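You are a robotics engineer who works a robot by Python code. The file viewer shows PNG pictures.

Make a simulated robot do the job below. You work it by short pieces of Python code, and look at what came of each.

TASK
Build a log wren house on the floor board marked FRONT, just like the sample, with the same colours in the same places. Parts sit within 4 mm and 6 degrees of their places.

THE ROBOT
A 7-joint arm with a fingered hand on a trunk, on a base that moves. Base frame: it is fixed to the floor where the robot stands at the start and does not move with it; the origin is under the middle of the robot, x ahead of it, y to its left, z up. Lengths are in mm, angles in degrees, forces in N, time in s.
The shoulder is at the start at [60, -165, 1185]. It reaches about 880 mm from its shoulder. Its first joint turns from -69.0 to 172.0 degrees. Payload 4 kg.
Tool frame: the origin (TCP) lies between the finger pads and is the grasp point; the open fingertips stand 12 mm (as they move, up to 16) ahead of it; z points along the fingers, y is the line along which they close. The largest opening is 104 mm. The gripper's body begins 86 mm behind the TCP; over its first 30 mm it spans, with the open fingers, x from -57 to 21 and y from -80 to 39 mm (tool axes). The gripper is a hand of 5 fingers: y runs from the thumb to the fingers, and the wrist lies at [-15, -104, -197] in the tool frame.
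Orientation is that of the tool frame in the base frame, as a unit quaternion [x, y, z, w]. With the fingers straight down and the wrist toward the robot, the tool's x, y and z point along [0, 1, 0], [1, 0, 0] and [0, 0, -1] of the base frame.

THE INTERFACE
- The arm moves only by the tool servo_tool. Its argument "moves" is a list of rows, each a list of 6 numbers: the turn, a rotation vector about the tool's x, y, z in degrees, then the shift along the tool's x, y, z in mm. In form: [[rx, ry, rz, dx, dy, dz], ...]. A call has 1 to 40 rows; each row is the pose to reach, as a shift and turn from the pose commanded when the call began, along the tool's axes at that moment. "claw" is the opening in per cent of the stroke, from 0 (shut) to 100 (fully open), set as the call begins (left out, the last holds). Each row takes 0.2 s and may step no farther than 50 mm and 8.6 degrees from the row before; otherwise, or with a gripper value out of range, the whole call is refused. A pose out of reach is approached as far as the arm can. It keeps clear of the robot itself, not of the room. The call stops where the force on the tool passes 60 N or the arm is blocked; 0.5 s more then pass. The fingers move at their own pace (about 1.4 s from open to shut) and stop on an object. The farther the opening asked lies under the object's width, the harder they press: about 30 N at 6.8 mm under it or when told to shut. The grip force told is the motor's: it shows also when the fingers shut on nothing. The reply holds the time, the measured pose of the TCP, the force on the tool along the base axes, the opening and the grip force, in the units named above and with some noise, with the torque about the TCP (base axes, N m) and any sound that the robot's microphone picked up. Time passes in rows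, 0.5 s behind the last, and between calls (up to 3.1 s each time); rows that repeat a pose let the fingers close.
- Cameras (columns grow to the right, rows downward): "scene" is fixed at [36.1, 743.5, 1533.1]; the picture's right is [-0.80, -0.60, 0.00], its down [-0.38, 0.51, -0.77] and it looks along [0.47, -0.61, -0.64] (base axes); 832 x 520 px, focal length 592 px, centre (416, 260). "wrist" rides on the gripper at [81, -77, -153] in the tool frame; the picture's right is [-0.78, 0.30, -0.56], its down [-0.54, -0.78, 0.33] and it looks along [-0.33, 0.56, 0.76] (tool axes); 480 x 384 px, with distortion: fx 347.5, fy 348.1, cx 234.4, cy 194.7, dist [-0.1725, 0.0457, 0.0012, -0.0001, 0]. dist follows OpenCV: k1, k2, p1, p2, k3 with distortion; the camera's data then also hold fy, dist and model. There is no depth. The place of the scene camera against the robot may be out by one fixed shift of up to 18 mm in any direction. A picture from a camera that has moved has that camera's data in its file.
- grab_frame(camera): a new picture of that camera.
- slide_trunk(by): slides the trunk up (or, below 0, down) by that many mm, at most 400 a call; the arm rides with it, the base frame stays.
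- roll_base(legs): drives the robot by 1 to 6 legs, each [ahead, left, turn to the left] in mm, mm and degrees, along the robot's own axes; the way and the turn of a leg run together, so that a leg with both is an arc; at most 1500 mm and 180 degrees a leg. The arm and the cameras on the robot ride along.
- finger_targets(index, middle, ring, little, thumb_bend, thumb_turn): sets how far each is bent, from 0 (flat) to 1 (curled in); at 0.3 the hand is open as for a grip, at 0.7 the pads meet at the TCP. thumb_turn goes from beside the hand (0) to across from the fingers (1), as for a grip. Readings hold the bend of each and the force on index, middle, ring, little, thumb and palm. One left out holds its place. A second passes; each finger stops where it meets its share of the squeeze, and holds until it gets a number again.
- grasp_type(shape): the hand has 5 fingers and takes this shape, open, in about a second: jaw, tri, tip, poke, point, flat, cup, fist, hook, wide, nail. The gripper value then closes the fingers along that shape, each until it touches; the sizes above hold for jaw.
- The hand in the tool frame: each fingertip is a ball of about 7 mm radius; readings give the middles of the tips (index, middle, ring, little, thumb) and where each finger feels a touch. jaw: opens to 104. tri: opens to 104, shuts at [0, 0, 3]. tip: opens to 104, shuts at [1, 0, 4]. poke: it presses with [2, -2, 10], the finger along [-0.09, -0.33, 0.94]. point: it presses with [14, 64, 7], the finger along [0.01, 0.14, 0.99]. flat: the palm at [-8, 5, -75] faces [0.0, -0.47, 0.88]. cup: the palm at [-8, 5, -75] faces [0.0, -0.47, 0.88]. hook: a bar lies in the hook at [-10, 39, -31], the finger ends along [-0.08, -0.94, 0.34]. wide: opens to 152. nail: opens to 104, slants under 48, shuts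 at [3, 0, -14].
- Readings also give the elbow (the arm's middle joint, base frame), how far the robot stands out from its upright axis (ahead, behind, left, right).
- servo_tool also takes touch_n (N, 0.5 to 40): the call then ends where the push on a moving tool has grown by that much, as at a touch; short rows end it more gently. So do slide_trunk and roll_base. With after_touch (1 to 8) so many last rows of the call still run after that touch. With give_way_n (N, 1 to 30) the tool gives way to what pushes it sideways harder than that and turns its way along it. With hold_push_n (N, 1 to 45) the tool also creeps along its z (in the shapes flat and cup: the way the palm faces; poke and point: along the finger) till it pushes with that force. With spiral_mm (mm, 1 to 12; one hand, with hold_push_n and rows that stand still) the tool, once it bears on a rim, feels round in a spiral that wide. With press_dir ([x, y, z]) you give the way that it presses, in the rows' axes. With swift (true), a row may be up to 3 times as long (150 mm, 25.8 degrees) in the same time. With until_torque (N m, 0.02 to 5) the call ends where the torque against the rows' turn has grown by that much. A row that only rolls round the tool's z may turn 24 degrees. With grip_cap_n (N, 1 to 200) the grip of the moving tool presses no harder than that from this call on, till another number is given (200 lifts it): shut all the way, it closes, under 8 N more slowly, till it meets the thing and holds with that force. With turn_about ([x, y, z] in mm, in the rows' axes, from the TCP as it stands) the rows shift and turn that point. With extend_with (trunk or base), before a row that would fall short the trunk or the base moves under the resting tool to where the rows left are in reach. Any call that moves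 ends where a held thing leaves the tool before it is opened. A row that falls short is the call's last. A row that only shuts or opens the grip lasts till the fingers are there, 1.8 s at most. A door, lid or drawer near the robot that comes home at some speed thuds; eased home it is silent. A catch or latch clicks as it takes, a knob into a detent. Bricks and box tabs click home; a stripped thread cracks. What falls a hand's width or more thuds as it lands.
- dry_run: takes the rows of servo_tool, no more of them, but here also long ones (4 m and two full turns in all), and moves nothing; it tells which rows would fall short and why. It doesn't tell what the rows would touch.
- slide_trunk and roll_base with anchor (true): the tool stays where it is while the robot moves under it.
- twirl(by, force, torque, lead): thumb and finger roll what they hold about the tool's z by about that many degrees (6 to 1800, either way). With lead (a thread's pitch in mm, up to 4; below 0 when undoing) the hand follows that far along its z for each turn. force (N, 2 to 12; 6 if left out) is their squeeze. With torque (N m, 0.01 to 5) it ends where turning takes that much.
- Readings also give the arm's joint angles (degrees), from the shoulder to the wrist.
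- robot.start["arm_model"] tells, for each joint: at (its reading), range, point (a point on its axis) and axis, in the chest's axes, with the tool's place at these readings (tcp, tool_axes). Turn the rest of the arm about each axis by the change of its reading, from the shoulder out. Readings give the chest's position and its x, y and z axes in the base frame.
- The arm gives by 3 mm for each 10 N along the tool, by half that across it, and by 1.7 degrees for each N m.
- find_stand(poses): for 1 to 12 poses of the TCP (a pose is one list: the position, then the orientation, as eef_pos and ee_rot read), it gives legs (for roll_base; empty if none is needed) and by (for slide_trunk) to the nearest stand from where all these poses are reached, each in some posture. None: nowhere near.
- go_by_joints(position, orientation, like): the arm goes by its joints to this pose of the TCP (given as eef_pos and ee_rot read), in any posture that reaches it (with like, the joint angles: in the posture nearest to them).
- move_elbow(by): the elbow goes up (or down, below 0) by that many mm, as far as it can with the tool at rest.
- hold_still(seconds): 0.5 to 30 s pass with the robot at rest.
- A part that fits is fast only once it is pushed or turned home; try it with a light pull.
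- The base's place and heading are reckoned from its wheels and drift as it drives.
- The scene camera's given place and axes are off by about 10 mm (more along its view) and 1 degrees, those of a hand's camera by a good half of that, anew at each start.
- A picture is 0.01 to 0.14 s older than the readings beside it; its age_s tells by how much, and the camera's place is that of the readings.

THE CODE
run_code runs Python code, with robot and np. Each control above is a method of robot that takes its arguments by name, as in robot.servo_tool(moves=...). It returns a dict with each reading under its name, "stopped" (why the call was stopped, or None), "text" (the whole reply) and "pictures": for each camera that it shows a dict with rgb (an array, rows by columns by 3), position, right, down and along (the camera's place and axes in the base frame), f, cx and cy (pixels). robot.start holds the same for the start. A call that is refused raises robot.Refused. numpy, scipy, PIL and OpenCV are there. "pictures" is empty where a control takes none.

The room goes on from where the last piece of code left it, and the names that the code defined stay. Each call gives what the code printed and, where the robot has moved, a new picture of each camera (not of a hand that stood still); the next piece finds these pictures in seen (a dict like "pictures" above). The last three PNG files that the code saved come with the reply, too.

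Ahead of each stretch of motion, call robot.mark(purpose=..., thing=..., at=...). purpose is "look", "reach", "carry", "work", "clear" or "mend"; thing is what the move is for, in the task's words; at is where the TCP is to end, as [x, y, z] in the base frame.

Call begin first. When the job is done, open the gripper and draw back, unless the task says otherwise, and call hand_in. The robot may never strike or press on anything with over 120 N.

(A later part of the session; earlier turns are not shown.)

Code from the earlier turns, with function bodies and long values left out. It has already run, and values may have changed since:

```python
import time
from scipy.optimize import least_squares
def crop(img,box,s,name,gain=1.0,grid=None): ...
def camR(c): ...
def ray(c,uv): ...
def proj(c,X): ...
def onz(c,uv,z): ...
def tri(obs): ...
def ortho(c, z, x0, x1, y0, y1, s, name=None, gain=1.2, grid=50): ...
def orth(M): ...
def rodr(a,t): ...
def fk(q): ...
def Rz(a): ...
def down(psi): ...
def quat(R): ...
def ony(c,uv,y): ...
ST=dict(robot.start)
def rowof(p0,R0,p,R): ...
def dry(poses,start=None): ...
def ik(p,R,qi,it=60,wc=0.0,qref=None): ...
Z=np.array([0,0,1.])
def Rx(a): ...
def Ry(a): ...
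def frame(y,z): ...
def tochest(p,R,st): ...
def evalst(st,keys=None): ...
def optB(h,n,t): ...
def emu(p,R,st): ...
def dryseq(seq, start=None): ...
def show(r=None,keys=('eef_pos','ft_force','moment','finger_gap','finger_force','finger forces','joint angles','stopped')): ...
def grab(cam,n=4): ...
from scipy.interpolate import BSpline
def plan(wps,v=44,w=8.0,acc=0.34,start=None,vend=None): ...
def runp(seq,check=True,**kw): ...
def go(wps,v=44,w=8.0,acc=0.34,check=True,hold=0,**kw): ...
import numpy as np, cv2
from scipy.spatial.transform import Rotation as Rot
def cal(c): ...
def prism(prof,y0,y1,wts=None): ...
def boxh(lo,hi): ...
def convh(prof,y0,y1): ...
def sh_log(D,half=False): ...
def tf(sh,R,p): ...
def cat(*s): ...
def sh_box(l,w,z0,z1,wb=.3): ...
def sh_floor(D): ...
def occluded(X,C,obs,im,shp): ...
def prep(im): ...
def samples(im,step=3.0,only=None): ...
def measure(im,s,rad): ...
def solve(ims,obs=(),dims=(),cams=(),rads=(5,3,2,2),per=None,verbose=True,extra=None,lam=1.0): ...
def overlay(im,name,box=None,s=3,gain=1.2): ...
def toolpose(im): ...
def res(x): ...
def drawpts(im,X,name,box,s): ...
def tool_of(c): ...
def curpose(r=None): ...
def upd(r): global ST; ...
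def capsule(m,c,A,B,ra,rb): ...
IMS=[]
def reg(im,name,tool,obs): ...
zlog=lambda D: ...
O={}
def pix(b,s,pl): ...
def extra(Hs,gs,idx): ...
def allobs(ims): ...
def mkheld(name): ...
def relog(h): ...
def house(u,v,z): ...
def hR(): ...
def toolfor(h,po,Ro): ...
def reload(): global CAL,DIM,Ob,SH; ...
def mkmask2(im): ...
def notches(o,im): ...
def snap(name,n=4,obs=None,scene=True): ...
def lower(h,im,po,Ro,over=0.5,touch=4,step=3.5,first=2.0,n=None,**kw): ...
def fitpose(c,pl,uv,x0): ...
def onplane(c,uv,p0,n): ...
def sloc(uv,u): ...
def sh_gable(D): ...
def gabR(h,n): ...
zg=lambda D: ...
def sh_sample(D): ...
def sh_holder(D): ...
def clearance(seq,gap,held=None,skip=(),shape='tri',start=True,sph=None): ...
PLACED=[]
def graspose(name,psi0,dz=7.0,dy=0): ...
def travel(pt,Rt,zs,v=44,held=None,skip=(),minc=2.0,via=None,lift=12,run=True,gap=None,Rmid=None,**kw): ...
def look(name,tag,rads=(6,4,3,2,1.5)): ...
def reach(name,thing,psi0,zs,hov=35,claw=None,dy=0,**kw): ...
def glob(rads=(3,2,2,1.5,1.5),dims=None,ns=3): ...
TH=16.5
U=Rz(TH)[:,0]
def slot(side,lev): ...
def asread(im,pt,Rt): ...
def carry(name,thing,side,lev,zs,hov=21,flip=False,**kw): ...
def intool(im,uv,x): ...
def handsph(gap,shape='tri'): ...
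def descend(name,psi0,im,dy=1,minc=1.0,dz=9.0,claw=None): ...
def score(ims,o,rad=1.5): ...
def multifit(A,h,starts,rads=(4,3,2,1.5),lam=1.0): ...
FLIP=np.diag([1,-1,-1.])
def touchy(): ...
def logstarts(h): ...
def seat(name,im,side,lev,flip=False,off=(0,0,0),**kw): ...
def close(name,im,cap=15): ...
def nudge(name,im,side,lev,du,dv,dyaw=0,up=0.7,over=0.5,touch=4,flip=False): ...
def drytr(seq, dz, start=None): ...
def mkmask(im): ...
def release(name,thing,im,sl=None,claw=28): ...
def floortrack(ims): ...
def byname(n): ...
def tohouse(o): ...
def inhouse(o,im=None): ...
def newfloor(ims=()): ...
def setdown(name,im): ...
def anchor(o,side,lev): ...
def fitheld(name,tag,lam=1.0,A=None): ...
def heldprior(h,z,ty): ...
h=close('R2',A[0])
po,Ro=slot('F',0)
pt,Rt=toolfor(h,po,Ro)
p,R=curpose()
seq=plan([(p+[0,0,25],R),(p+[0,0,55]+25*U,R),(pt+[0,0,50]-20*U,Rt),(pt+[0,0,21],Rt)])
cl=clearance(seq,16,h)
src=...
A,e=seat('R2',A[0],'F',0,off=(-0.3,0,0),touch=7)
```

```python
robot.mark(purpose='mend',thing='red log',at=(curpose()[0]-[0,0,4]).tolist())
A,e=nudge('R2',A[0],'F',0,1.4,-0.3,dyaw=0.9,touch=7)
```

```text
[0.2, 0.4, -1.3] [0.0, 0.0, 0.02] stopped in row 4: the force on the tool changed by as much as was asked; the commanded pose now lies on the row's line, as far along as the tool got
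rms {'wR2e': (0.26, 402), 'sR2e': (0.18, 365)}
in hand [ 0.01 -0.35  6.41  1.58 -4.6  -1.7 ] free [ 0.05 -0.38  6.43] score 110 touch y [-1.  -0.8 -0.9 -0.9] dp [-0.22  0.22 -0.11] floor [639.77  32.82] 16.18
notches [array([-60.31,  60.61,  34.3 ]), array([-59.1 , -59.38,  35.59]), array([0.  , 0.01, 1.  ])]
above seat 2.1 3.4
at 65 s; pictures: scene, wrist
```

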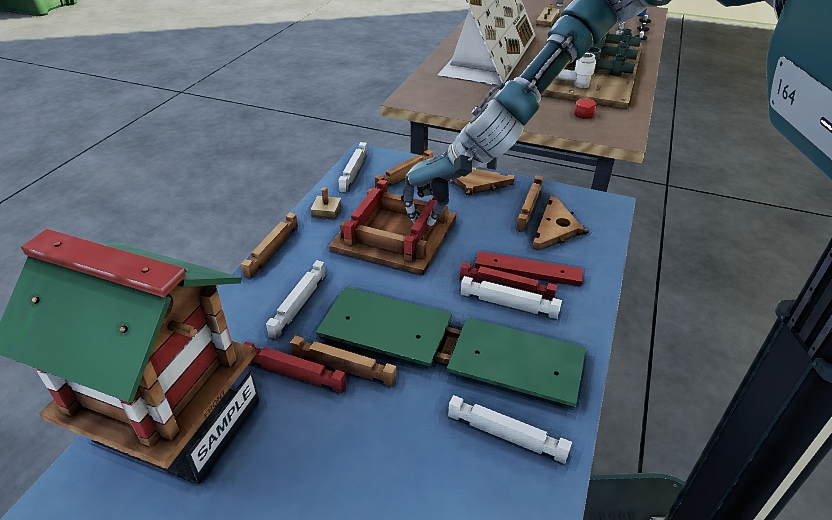

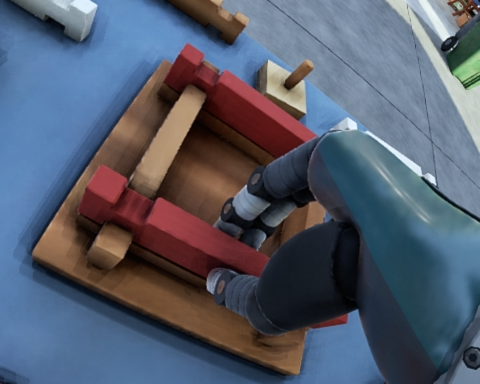

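```python
def plan(wps,v=44,w=8.0,acc=0.34,start=None,soft=(4.0,0.6)):
    p0,R0=start or curpose()
    C=[np.r_[p0,0,0,0]];prev=np.zeros(3)
    for p,R in wps:
        if R is None: rv=prev.copy()
        else:
            rv=Rot.from_matrix(R@R0.T).as_rotvec(degrees=True); a=np.linalg.norm(rv)
            if a>90:
                alt=rv*(a-360)/a
                if np.linalg.norm(alt-prev)<np.linalg.norm(rv-prev): rv=alt
        prev=rv; C.append(np.r_[p,rv])
    C=np.array(C,float); k=min(2,len(C)-1)
    kn=np.r_[np.zeros(k),np.linspace(0,1,len(C)-k+1),np.ones(k)]
    s=np.linspace(0,1,800); X=BSpline(kn,C,k)(s)
    Rs=Rot.from_rotvec(X[:,3:],degrees=True)
    dl=np.linalg.norm(np.diff(X[:,:3],axis=0),axis=1); da=np.degrees((Rs[1:]*Rs[:-1].inv()).magnitude())
    de=np.maximum(dl,da*v/w); done=np.cumsum(de); rem=done[-1]-done
    vl=np.minimum(v,np.sqrt(2*acc*v*done+(0.2*v)**2))
    vl=np.minimum(vl,soft[0]+soft[1]*rem) if soft else np.minimum(vl,np.sqrt(2*acc*v*rem+(0.2*v)**2))
    L=np.r_[0,np.cumsum(de/vl+1e-9)]; n=max(1,int(np.ceil(L[-1]))); ls=np.arange(1,n+1)/n*L[-1]
    Xi=np.array([np.interp(ls,L,X[:,j]) for j in range(6)]).T
    return [(x[:3],Rot.from_rotvec(x[3:],degrees=True).as_matrix()@R0) for x in Xi]
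def release(name,thing,im,sl=None,claw=28):
    robot.mark(purpose='clear',thing=thing,at=curpose()[0].tolist())
    o=setdown(name,im); upd(robot.servo_tool(moves=[[0]*6],claw=claw)); f=newfloor()
    if sl: anchor(o,*sl); o.p=o.anchor[0].copy(); o.R=o.anchor[1].copy()
    A=snap(name+'r'); solve(A,[o,f],rads=(5,3,2,1.5),per=(0.7,0.002)); print(name,'seated',[x.round(1) for x in notches(o,A[0])],'F',ST['ft_force'])
    return A
A=release('R2','red log',A[0],('F',0))
overlay(A[0],'a.png',(0,30,400,384),3,1.3)
assert abs(O['R2'].p[2]-32.3)<2
A,d=reach('W3','white log',107,935,dy=1)
for k in PLACED: print(k,notches(O[k],None))
for dz,dy,gap in((11,1,23),(13,2,23),(14,2.5,23),(15,2.5,23),(14,4,26)):
    pg,Rg=graspose('W4',107,dz=dz,dy=dy); print(dz,dy,gap,clearance([(pg+[0,0,40],Rg),(pg,Rg)],gap,start=False))
```

```text
rms {'wR2r': (0.27, 359), 'sR2r': (0.17, 368)}
R2 seated [array([-60.1,  60.3,  32. ]), array([-59.7, -59.7,  33. ]), array([-0.,  0.,  1.])] F [0.6, 0.3, -0.5]
clear {'R2': (6.0, np.float64(0.2), 5), 'W3': (19.9, np.float64(16.0), 10), 'floor': (23.0, np.float64(0.2), 5), 'B3': (37.3, np.float64(0.2), 5)}
rows 16 err [-2.2 -0.3 -1.3] [-0.36  0.04  0.01] F [1.0, -0.7, -0.3] gap 28.1 stopped None q [ 47.  31. -96. 107.  27. -44.  32.]
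rms {'wW3a': (0.17, 85), 'sW3a': (0.19, 16)}
W3 moved [-0.2 -0.1  0. ] -0.0 sd [0.14 0.12 0.  ]
B3 (array([-60.54, -60.35,  16.67]), array([ 59.46, -60.05,  16.71]), array([-0., -0.,  1.]))
B6 (array([-60.44,  60.  ,  16.97]), array([59.56, 60.14, 16.86]), array([0., 0., 1.]))
R1 (array([59.56, 60.47, 32.61]), array([ 59.37, -59.53,  32.36]), array([ 0., -0.,  1.]))
R2 (array([-60.07,  60.26,  32.04]), array([-59.66, -59.74,  33.03]), array([-0.  ,  0.01,  1.  ]))
11 1 23 {'R4': (-1.8, np.float64(1.0), 12), 'W4': (3.2, np.float64(1.0), 10), 'table': (14.8, np.float64(1.0), 0), 'G2': (41.4, np.float64(1.0), 2)}
13 2 23 {'R4': (-0.2, np.float64(1.0), 11), 'W4': (2.2, np.float64(1.0), 10), 'table': (16.8, np.float64(1.0), 0), 'G2': (41.2, np.float64(1.0), 2)}
14 2.5 23 {'R4': (0.4, np.float64(1.0), 11), 'W4': (1.7, np.float64(1.0), 10), 'table': (17.8, np.float64(1.0), 0), 'G2': (41.1, np.float64(1.0), 2)}
15 2.5 23 {'R4': (0.7, np.float64(1.0), 11), 'W4': (1.7, np.float64(1.0), 10), 'table': (18.8, np.float64(1.0), 0), 'G2': (41.5, np.float64(1.0), 2)}
14 4 26 {'R4': (0.4, np.float64(1.0), 11), 'W4': (1.7, np.float64(1.0), 10), 'table': (17.8, np.float64(1.0), 0), 'G2': (38.3, np.float64(1.0), 2)}
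at 70 s; pictures: scene, wrist, a.png
```

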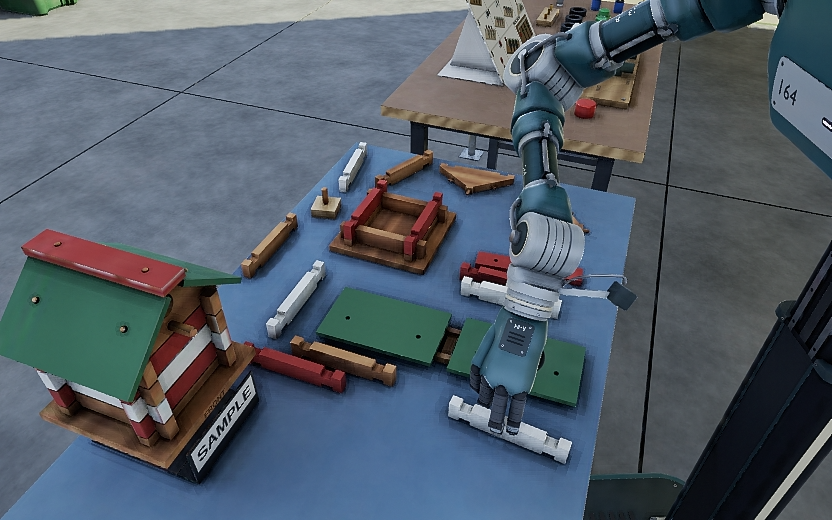

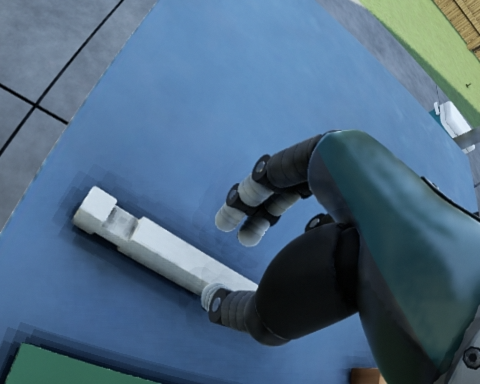

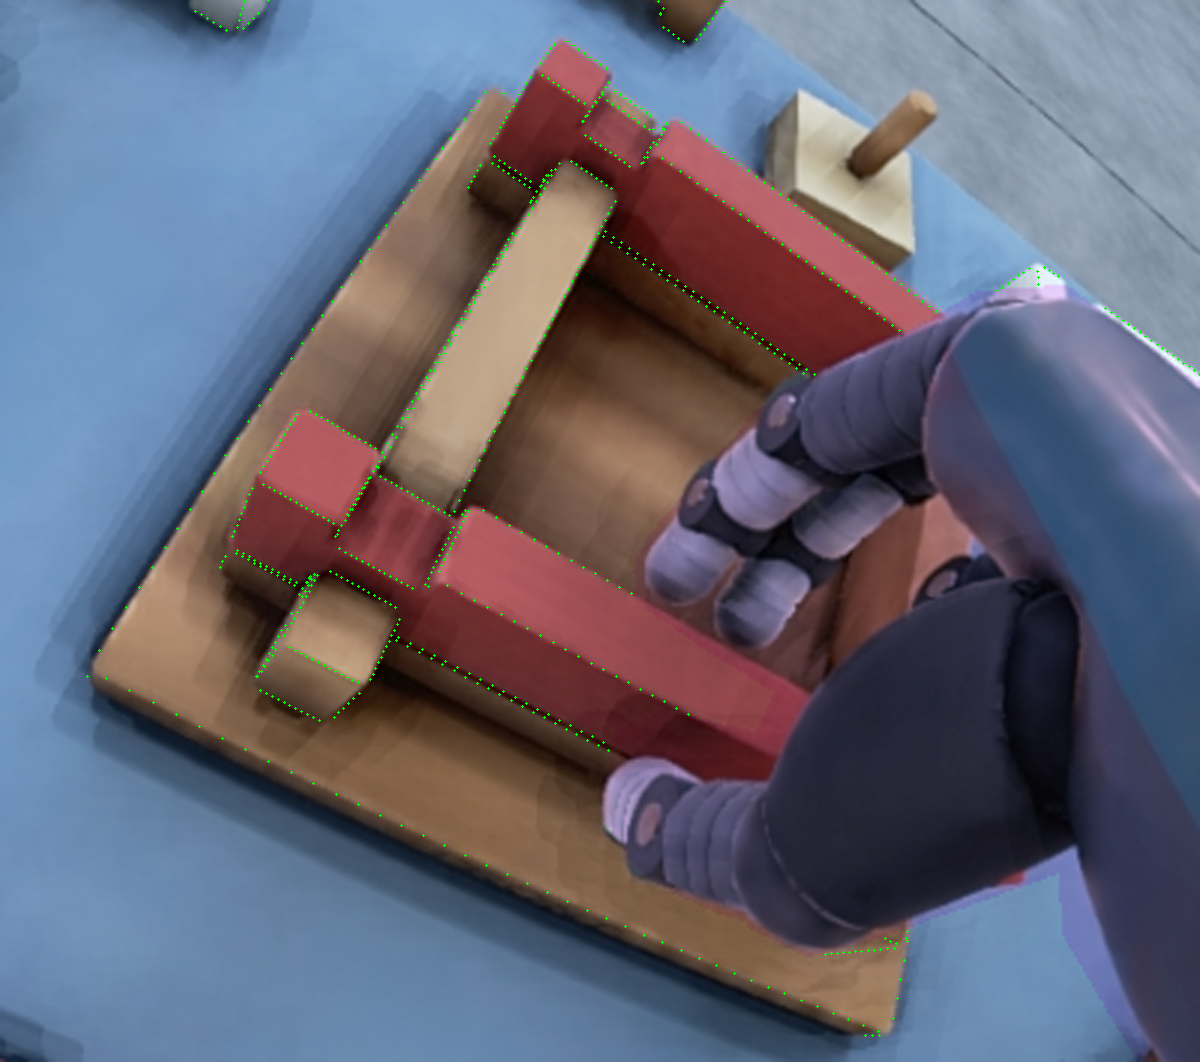

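```python
def runp(seq,check=True,**kw):
    p0,R0=curpose()
    rows=[rowof(p0,R0,p,R) for p,R in seq]
    if check:
        t=dryseq(seq)['text'].split('\n')[0]
        if not t.startswith('every'): raise Exception(t)
    r=upd(robot.servo_tool(moves=rows,**kw)); p,R=curpose()
    print('  ran',len(seq),'rows; exec err uvz',(Rz(-TH)@(p-seq[-1][0])).round(1),Rot.from_matrix(R@seq[-1][1].T).as_rotvec(degrees=True).round(2),'F',ST['ft_force'],'q',np.round(ST['joint angles']),ST['stopped'] or '')
    return r
def travel(pt,Rt,zs,v=44,held=None,skip=(),minc=2.0,via=None,lift=12,run=True,gap=None,tail=10,**kw):
    p,R=curpose(); a=np.r_[p[:2],max(zs,p[2]+lift+10)]; b=np.r_[pt[:2],max(zs,pt[2]+tail+15)]
    w=[(p+[0,0,lift],R),(a,R)]+(via or [])+[(b,Rt),(pt+[0,0,tail],Rt),(pt,Rt)]
    seq=plan(w,v=v,start=(p,R)); gap=gap or max(ST['finger_gap'],16 if held is not None else 0)
    cl=clearance(seq,gap,held,skip); print('clear',{k:(a,float(b),c) for k,(a,b,c) in cl.items()})
    if not run: print(len(seq),dryseq(seq)['text'].split('\n')[0]); return seq
    assert min(v[0] for v in cl.values())>=minc,'clearance'
    runp(seq,**kw)
def descend(name,psi0,im,dy=1,minc=1.0,dz=9.0,claw=None,dx=0):
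    pg,Rg=graspose(name,psi0,dy=dy,dz=dz); pg=pg+dx*Rg[:,0]; st=tooleff(im); hgt=st[0][2]-pg[2]
    seq=plan([(pg+[0,0,hgt*.8],Rg),(pg+[0,0,hgt*.4],Rg),(pg,Rg)],v=16 if claw is None else 10,start=st,acc=.6,soft=None)
    cl=clearance(seq,ST['finger_gap'] if claw is None else claw*1.04); print('clear',{k:a for k,(a,b,c) in cl.items()}); assert min(v[0] for v in cl.values())>=minc
    r=runp([asread(im,*s) for s in seq],**({} if claw is None else {'claw':claw})); print(ST['finger forces'],ST['finger_gap'])
    A,d=look(name,'g',rads=(4,3,2,1.5)); te,Re=tooleff(A[0]); e=Re.T@(O[name].pose()[0]-te); print('in tool',e.round(1))
    assert abs(e[0]+dx)<8 and abs(e[1]+dy)<4 and abs(e[2]-dz)<3.5 and max(ST['finger forces'])<1.5,'not in place'
    return A
Z0=16.7; PITCH=31.4
A=descend('W3',107,A[0]); h=close('W3',A[0],cap=26)
A=carry('W3','white log','L',1,950,hov=19)
overlay(A[0],'a.png',(0,60,400,384),3.5,1.3)
```

```text
clear {'W3': 5.7, 'table': 12.8, 'G2': 36.1, 'G1': 120.0}
  ran 4 rows; exec err uvz [ 0.9 -1.9 -1.8] [ 0.48  0.08 -0.1 ] F [0.8, 0.1, -0.2] q [ 44.  30. -96. 102.  24. -39.  31.] 
[0.1, 0.0, 0.0, 0.1, 0.0, 0.0] 28.1
rms {'wW3g': (0.2, 77), 'sW3g': (0.2, 12)}
W3 moved [ 0.  -0.1  0. ] -0.0 sd [0.11 0.15 0.  ]
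in tool [0.6 0.  7.8]
grip 9.1 [13.7, 11.9, 0.1, 0.0, 25.7, 0.0] [[8.8, 6.9, 4.2], [-9.5, 7.7, 2.9], None, None, [-0.9, -9.1, 3.2]] F [0.1, 0.6, -0.7]
in hand [ 0.36 -0.88  7.75  1.52  0.05 -4.53] score 105 z before 7.8
clear {'R1': (4.8, 16.0, 71), 'R2': (5.3, 16.0, 74), 'table': (14.9, 0.2, 0), 'B6': (20.4, 16.0, 86)}
  ran 16 rows; exec err uvz [1.  2.2 3.5] [-0.28 -0.27 -0.16] F [0.0, -0.5, 0.1] q [ 58.  60. -88.  68. 129. -44. -81.] 
rms {'wW3p': (0.24, 486), 'sW3p': (0.19, 347)}
in hand [ 0.01 -0.92  7.61  1.66 -2.06  1.85] free [ 0.   -0.95  7.54] score 142 touch y [-0.9 -1.3] dp [ 0.72 -0.31  0.19] floor [639.71  32.94] 16.26
notches [array([-57.71,  69.45,  68.76]), array([61.4 , 55.66, 73.41]), array([-0.04,  0.01,  1.  ])]
at 76 s; pictures: scene, wrist, a.png
```

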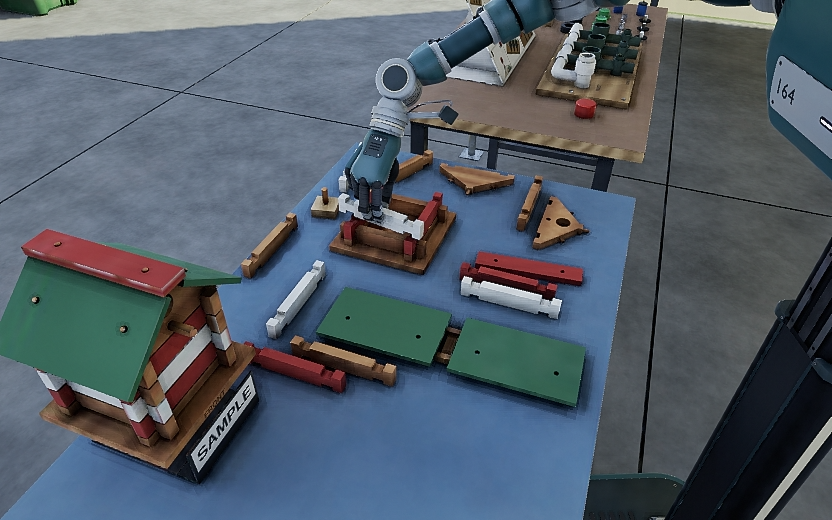

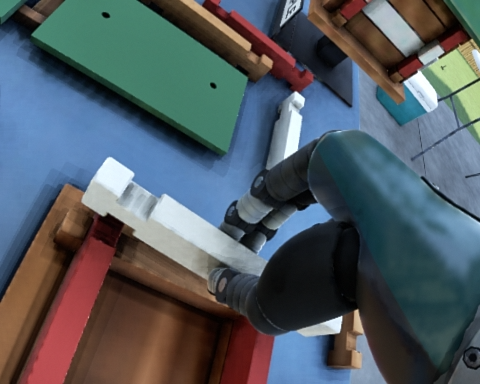

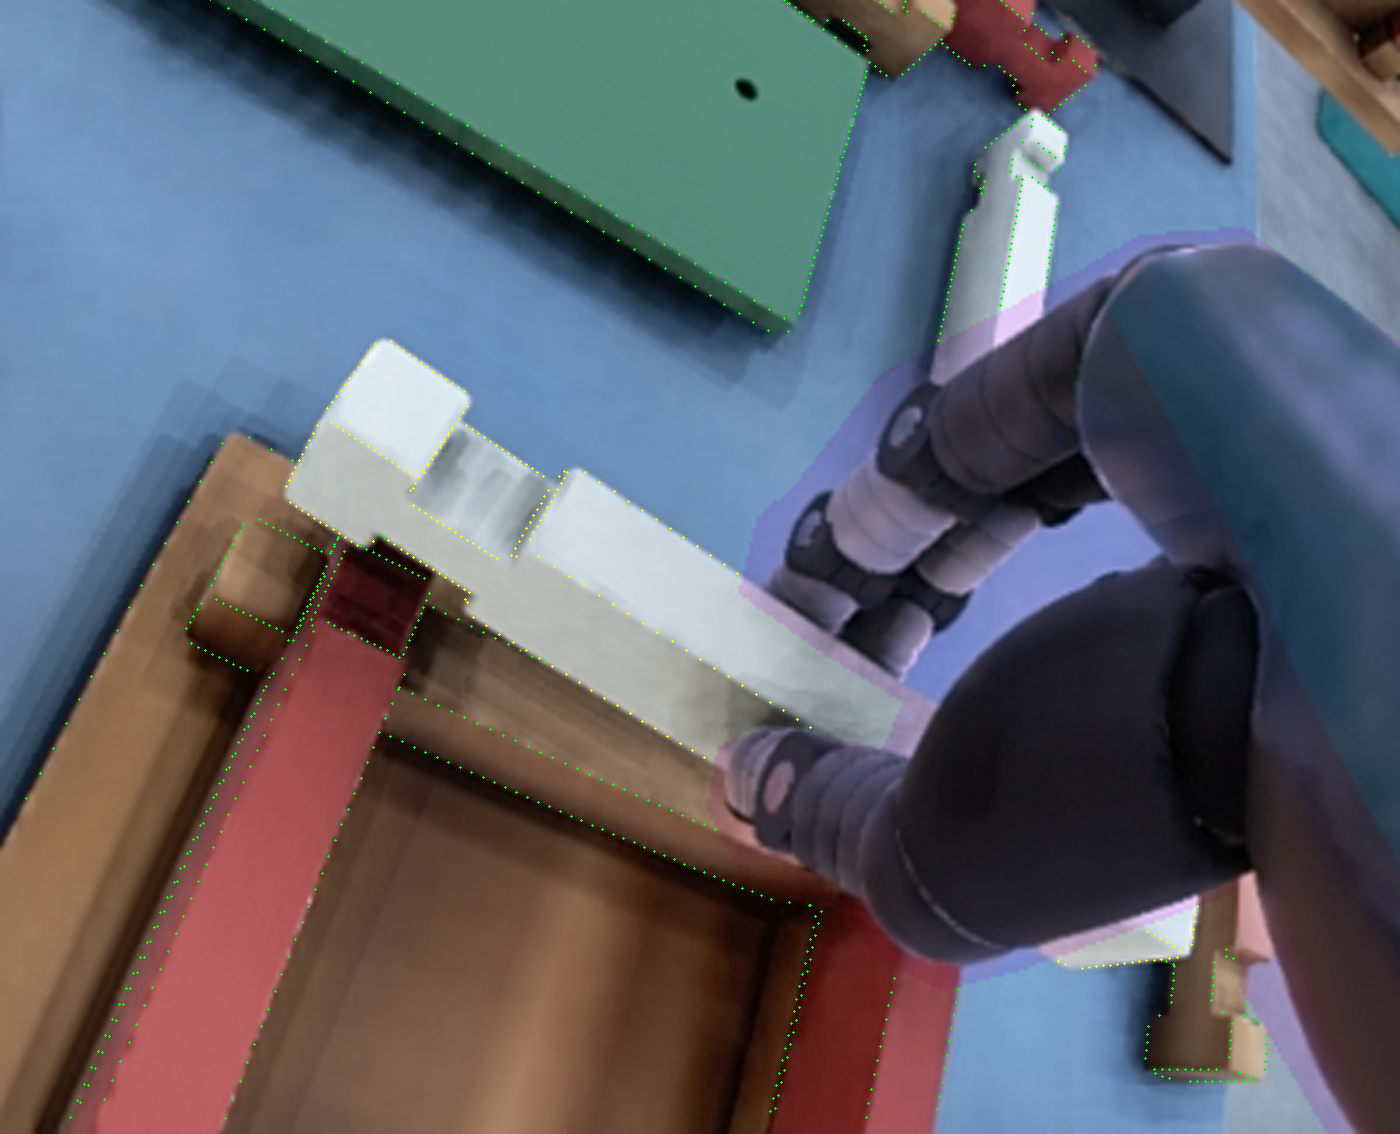

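```python
rng=np.random.default_rng(0)
KEY='fingertips at the last pose, as now bent (base frame)'
def cmdpose(n=8):
    rows=[];obs=[]
    for i in range(n):
        row=np.r_[Rot.random(random_state=rng).as_rotvec(degrees=True)*0.9,rng.uniform(-250,250,3)]
        r=robot.dry_run(moves=[row.tolist()])
        if KEY in r: rows.append(row);obs.append(np.array(r[KEY],float))
    p,R=curpose(); T=np.array(ST['fingertips'],float)
    def f(x):
        Rc=Rot.from_rotvec(x[3:6]).as_matrix()@R; tips=T+x[6:].reshape(5,3)
        return np.concatenate([((tips@Rot.from_rotvec(w[:3],degrees=True).as_matrix().T+w[3:])@Rc.T+p+x[:3]-o).ravel() for w,o in zip(rows,obs)]+[x[6:]*.3])
    s=least_squares(f,np.zeros(21),x_scale='jac'); x=s.x
    return p+x[:3],Rot.from_rotvec(x[3:6]).as_matrix()@R,np.sqrt(np.mean(s.fun**2))
for i in range(2):
    t=time.time(); pc,Rc,rms=cmdpose(); p,R=curpose(); te,Re=tooleff(A[0])
    print(time.time()-t,rms,'read-cmd',Rz(-TH)@(p-pc),Rot.from_matrix(R@Rc.T).as_rotvec(degrees=True),'seen-cmd',Rz(-TH)@(te-pc))
print(ST['eef_pos'],p,ST['fingertips'],ST['finger forces'],ST['touch'])
w=grab('wrist',3); print(np.abs(w['rgb'].astype(int)-A[0]['rgb'])[150:280,80:220].mean())
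```

```text
2.18644380569458 0.2667410256480991 read-cmd [-0.36 -0.51 -0.94] [-0.18 -0.04 -0.46] seen-cmd [ 0.07  0.02 -0.61]
1.7264277935028076 0.24835930607229342 read-cmd [-0.31 -0.51 -1.01] [-0.17 -0.02 -0.45] seen-cmd [ 0.12  0.02 -0.68]
[624.7, 93.7, 912.1] [623.54  93.63 911.  ] [[5.8, 11.0, 4.2], [-9.7, 10.9, 2.3], [-24.5, -3.5, -66.5], [-37.4, -5.2, -70.2], [-0.3, -13.9, 3.2]] [13.2, 12.4, 0.1, 0.0, 25.7, 0.0] [[5.9, 6.3, 3.7], [-9.7, 7.2, 2.6], None, None, [-0.7, -9.4, 3.6]]
2.0142124542124544
at 76 s; pictures: scene, wrist
```

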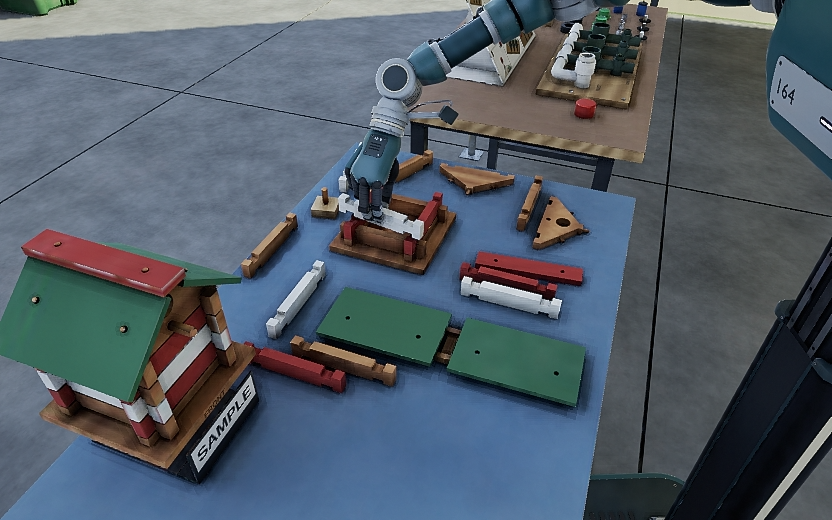

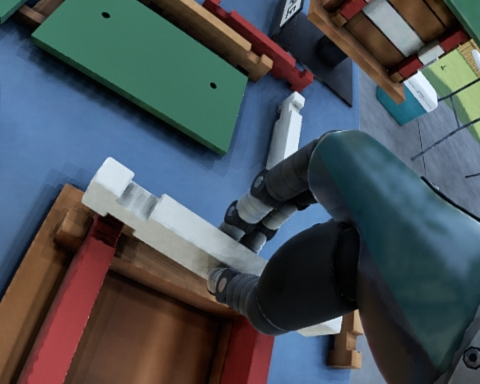

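```python
ELOG=[]
def logE(im,tag):
    pc,Rc,_=cmdpose(6); te,Re=tooleff(im); p,R=im['tool']; im['cmd']=(pc,Rc)
    e=np.r_[Rz(-TH)@(te-pc),Rz(-TH)@Rot.from_matrix(Re@Rc.T).as_rotvec(degrees=True),Rz(-TH)@(p-pc)]; ELOG.append((tag,e)); print('E',tag,e.round(2))
def runc(im,seq,keep=0.5,keepr=0.8,check=False,**kw):
    """seq: poses wanted, in the frame seen by the cameras; rows are taken from the commanded pose"""
    if 'cmd' not in im: logE(im,im['name'])
    pc,Rc=im['cmd']; te,Re=tooleff(im)
    p0=pc+keep*(te-pc); R0=Rot.from_rotvec(keepr*Rot.from_matrix(Re@Rc.T).as_rotvec()).as_matrix()@Rc
    rows=[rowof(p0,R0,p,R) for p,R in seq]
    if check:
        t=robot.dry_run(moves=rows)['text'].split('\n')[0]; assert t.startswith('every'),t
    r=upd(robot.servo_tool(moves=rows,**kw)); print('  ran',len(rows),'F',ST['ft_force'],'M',ST['moment'],ST['stopped'] or '')
    return r
po,Ro=slot('L',1); pt,Rt=toolfor(O['W3'],po+[0,0,17.5],Ro); te,Re=tooleff(A[0])
seq=plan([(pt,Rt)],v=10,w=3,start=(te,Re),acc=.6,soft=None)
runc(A[0],seq,grip_cap_n=14)
A=fitheld('W3','p'); logE(A[0],'W3p2'); print(ST['fingertips'],ST['finger forces'])
```

```text
E wW3p [ 0.11  0.02 -0.59 -0.18  0.03 -0.43 -0.32 -0.51 -0.93]
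  ran 4 F [-0.2, 0.0, 0.4] M [-0.02, 0.0, 0.01] 
rms {'wW3p': (0.26, 394), 'sW3p': (0.19, 342)}
in hand [-0.01 -2.2   8.09  0.51  0.01 -4.33] free [ 0.05 -2.31  8.14] score 36 touch y [-0.9 -1.3 -1.2] dp [-1.33  1.09  0.41] floor [640.04  33.32] 16.29
notches [array([-59.09,  51.42,  66.71]), array([60.03, 65.34, 62.53]), array([ 0.04, -0.02,  1.  ])]
E W3p2 [ 0.94 -0.19 -0.81 -0.09  0.08  0.13  1.27  0.96  0.73]
[[9.1, 9.6, 4.0], [-9.0, 11.7, 4.1], [-24.5, -3.5, -66.5], [-37.4, -5.2, -70.2], [-2.3, -14.1, 3.1]] [6.1, 7.5, 0.0, 0.0, 13.6, 0.0]
at 78 s; pictures: scene, wrist
```

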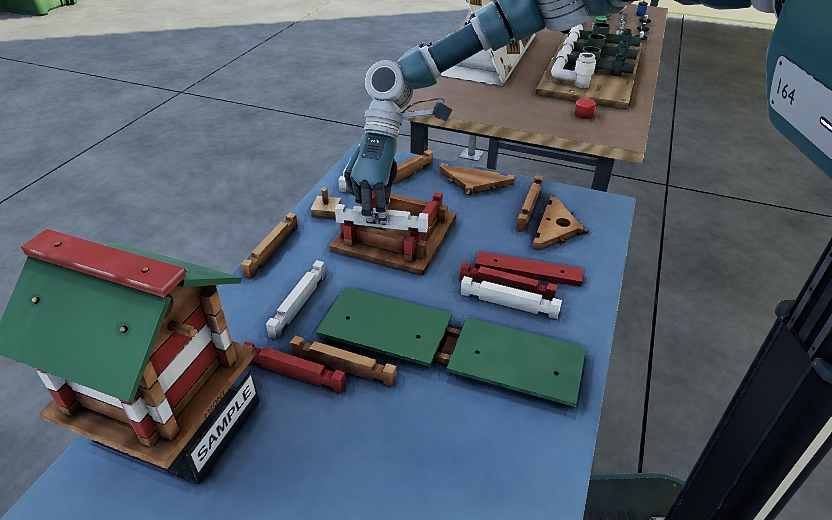

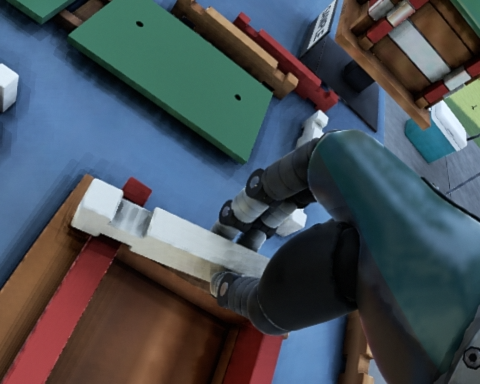

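```python
def logstarts(h):
    y=touchy()+.3; f=np.array(ST['fingertips']); a0=np.degrees(np.arctan2(f[0,1]-f[1,1],f[0,0]-f[1,0])); pit=relog(h)[4]
    return [((h.p[0],y+dy,h.p[2]),Rot.from_rotvec([1.3,pit,a],degrees=True).as_matrix()@FLIP) for dy in(-1.2,1.2) for a in np.arange(-9,6.1,2.5)]
A=fitheld('W3','p',A=A)
overlay(A[0],'a.png',(0,60,400,384),3.5,1.3); overlay(A[1],'b.png',(320,160,480,280),9,1.4)
```

```text
rms {'wW3p': (0.23, 473), 'sW3p': (0.19, 346)}
in hand [-0.34 -1.49  8.    1.53 -1.06 -7.71] free [-0.33 -1.46  8.11] score 122 touch y [-0.9 -1.3 -1.2] dp [-1.32  1.12  0.41] floor [640.03  33.4 ] 16.32
notches [array([-58.27,  48.59,  65.66]), array([59.89, 69.4 , 63.78]), array([ 0.02, -0.  ,  1.  ])]
at 78 s; pictures: a.png, b.png
```

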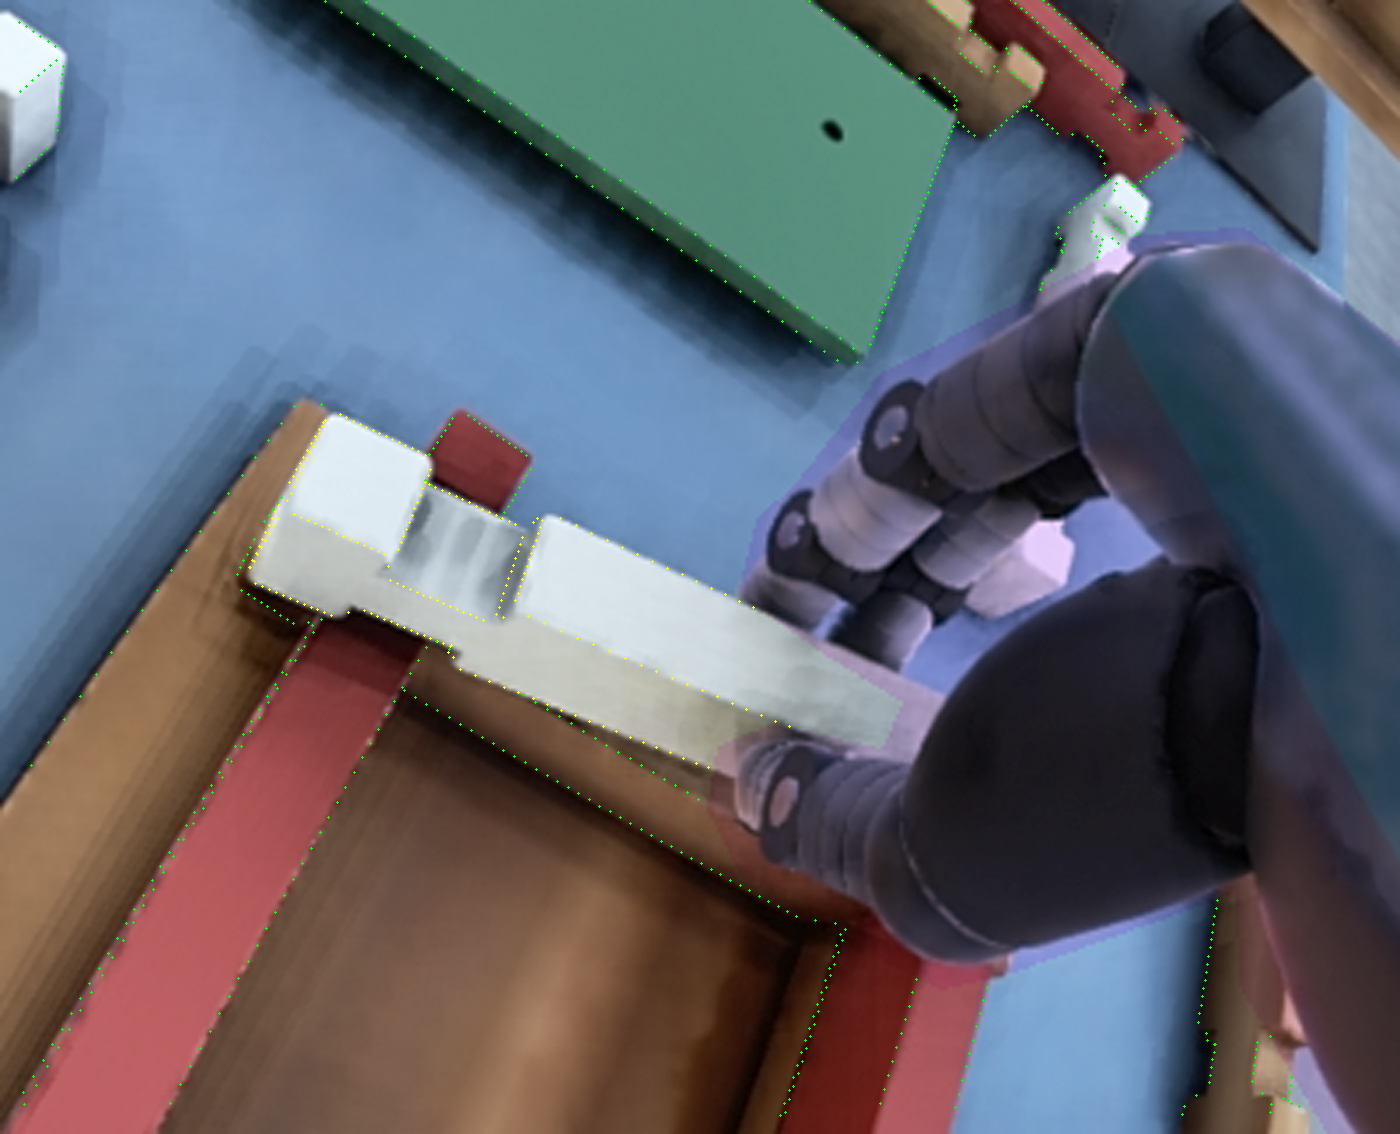

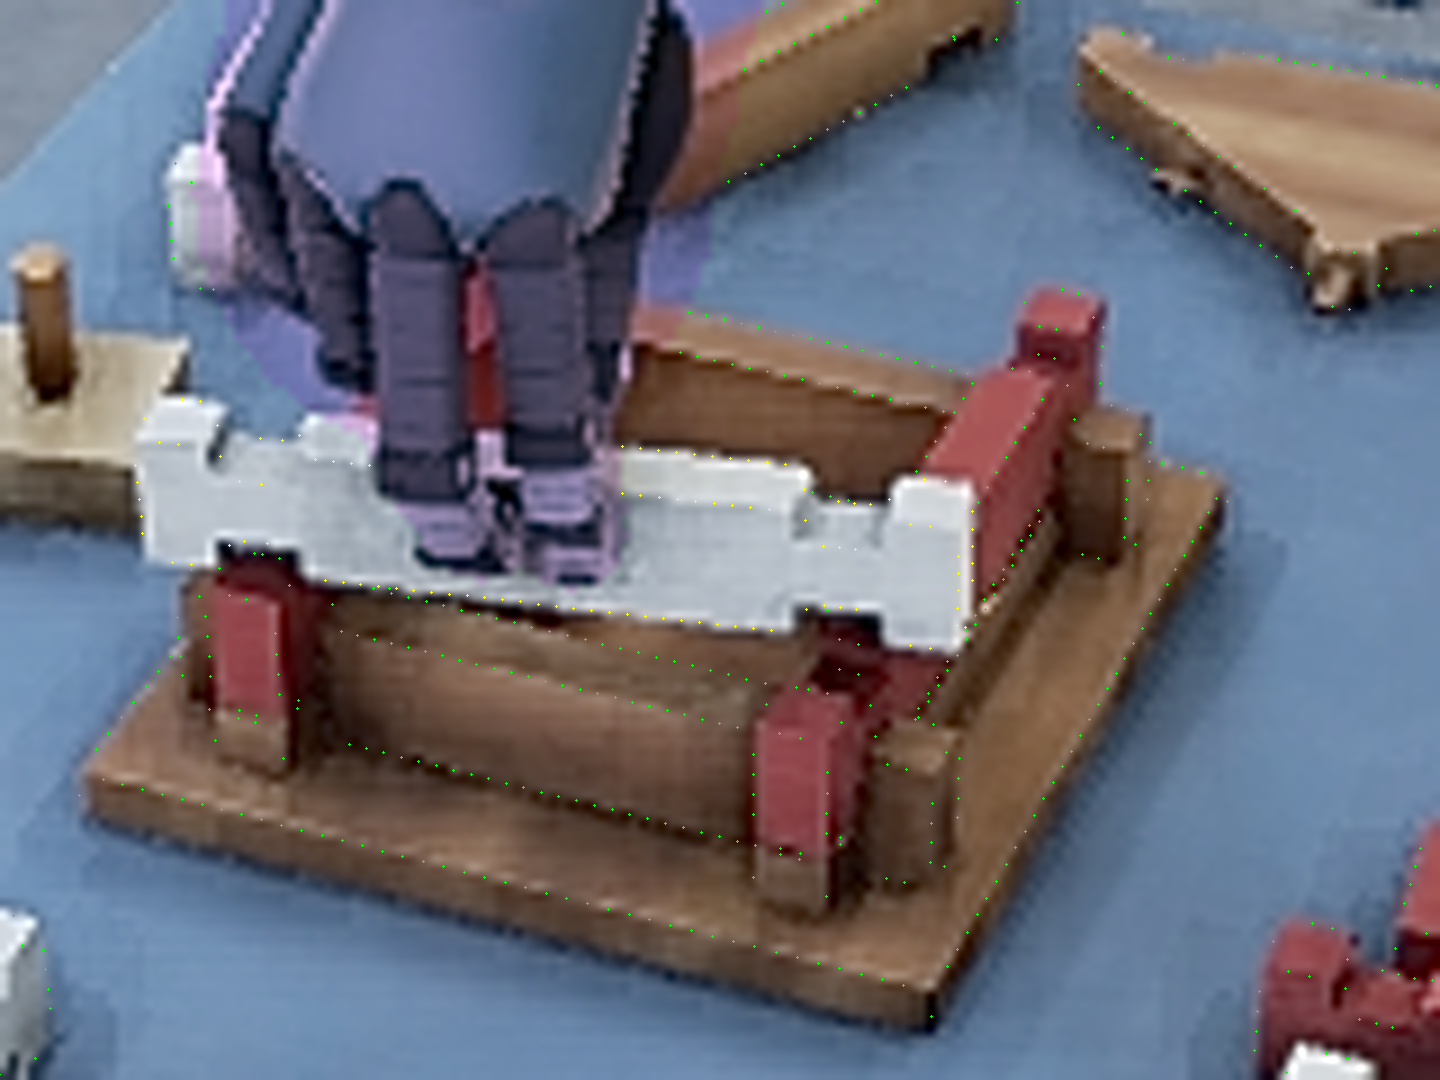

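```python
pt,Rt=toolfor(O['W3'],slot('L',1)[0]+[0,0,19],Ro); te,Re=tooleff(A[0])
seq=plan([(pt+[0,0,1],Rot.from_rotvec(.3*Rot.from_matrix(Rt@Re.T).as_rotvec()).as_matrix()@Re),(pt,Rt)],v=10,w=4,start=(te,Re),acc=.6,soft=None)
runc(A[0],seq)
A=fitheld('W3','p'); logE(A[0],'W3p3'); print(ST['fingertips'],ST['finger forces'])
```

```text
ran 4 F [-0.3, 0.2, 0.1] M [0.01, -0.02, -0.01] 
rms {'wW3p': (0.22, 430), 'sW3p': (0.18, 348)}
in hand [-0.05 -1.45  7.96  1.54 -1.41 -6.01] free [-0.06 -1.42  8.08] score 111 touch y [-0.9 -1.3 -1.2 -1.2] dp [-0.18 -0.18 -0.09] floor [639.92  33.17] 16.31
notches [array([-59.76,  62.49,  66.44]), array([60.17, 58.4 , 66.29]), array([ 0., -0.,  1.])]
E W3p3 [ 0.81  0.17 -1.07  0.08  0.48 -0.12  1.22  0.06 -1.04]
[[9.1, 9.6, 4.0], [-9.0, 11.7, 4.1], [-24.5, -3.5, -66.5], [-37.4, -5.2, -70.2], [-0.5, -14.2, 2.6]] [7.3, 6.0, 0.0, 0.0, 13.3, 0.1]
at 79 s; pictures: scene, wrist
```

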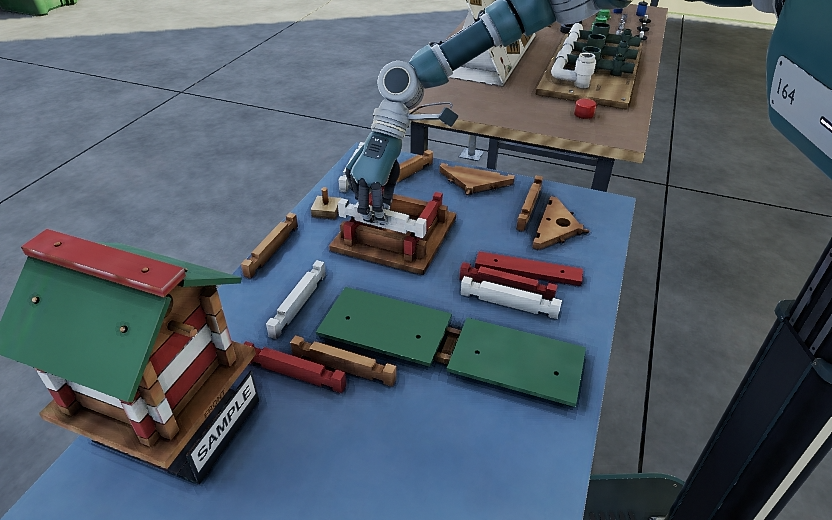

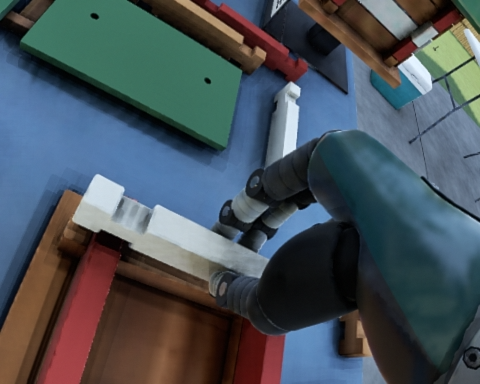

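```python
def inslot(side,lev):
    for k in PLACED:
        if getattr(O[k],'slot',None)==(side,lev): return O[k]
def target(side,lev,trust=0.8):
    po,Ro=slot(side,lev); pf,Rf=O['floor'].pose(); pl=Rf.T@(po-pf); ax=(Rf.T@Ro)[:,0]
    low=[inslot(s,lev-1) for s in 'FB'] if side in 'LR' else [inslot(s,lev) for s in 'LR']
    pts=[]
    for sg in(1,-1):
        nom=pl+sg*60*ax; c=[x+7.5*n[2] for o in low for n in [notches(o,None)] for x in n[:2]]; x=min(c,key=lambda x:np.linalg.norm((x-nom)[:2]))
        pts.append(nom+trust*np.r_[(x-nom)[:2],0])
    zl=np.mean([o.p[2] for o in low])+PITCH/2; c=(pts[0]+pts[1])/2; c[2]=.5*c[2]+.5*zl; d=pts[0]-pts[1]
    print('target',np.round(pts,2).tolist(),round(c[2],1))
    return pf+Rf@c,Rf@Rz(np.degrees(np.arctan2(d[1],d[0])))
def lower(h,im,po,Ro,over=0.3,touch=6,step=3.5,first=2.0,n=None,keep=0.7,**kw):
    n=Z if n is None else n
    te,Re=tooleff(im); pt,Rt=toolfor(h,po,Ro)
    d=(te-pt)@n; hs=[d-first*.4,d-first]; m=max(1,int(np.ceil((d-first+over)/step))); hs+=list(np.linspace(d-first,-over,m+1)[1:])
    runc(im,[(pt+n*x,Rt) for x in hs],keep=keep,touch_n=touch,**kw)
def seat(name,im,side,lev,**kw):
    po,Ro=target(side,lev); zz=(po-O['floor'].pose()[0])[2]
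    lower(O[name],im,po,Ro,**kw); A=fitheld(name,'d'); logE(A[0],name+'d')
    a,b,_=notches(O[name],A[0]); print('above seat',round(a[2]-zz,1),round(b[2]-zz,1))
    return A,max(a[2],b[2])-zz
ims=[im for im in IMS[-24:]]
solve(ims,[O[k] for k in PLACED],rads=(1.5,1.5),per=(0.8,0.002),verbose=False)
for k in PLACED: print(k,notches(O[k],None))
A,e=seat('W3',A[0],'L',1)
crop(A[0]['rgb'],(60,140,200,280),7,'a.png',1.3)
```

```text
B3 (array([-60.28, -60.14,  16.82]), array([ 59.72, -60.14,  16.73]), array([0., 0., 1.]))
B6 (array([-60.33,  60.14,  17.11]), array([59.67, 59.98, 16.66]), array([0., 0., 1.]))
R1 (array([59.66, 60.26, 32.67]), array([ 59.82, -59.74,  32.72]), array([0., 0., 1.]))
R2 (array([-60.25,  60.31,  32.56]), array([-59.43, -59.69,  32.69]), array([-0.,  0.,  1.]))
target [[-60.21, 60.25, 48.1], [59.73, 60.21, 48.1]] 48.2
  ran 7 F [-0.3, -1.4, 2.1] M [0.0, 0.0, 0.03] stopped in row 7: the force on the tool changed by as much as was asked; the commanded pose now lies on the row's line, as far along as the tool got
rms {'wW3d': (0.22, 456), 'sW3d': (0.18, 342)}
in hand [ 0.39 -1.38  7.55  1.35 -1.32 -1.56] free [ 0.39 -1.39  7.55] score 136 touch y [-0.9 -1.3 -1.2 -1.2 -1.2] dp [ 0.02  0.6  -0.55] floor [639.79  33.32] 16.14
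notches [array([-59.83,  65.56,  56.39]), array([59.79, 56.01, 56.54]), array([-0., -0.,  1.])]
E W3d [ 1.13  0.72  0.09  0.04  0.15 -0.38  0.89  1.56 -0.18]
above seat 8.2 8.3
at 81 s; pictures: scene, wrist, a.png
```

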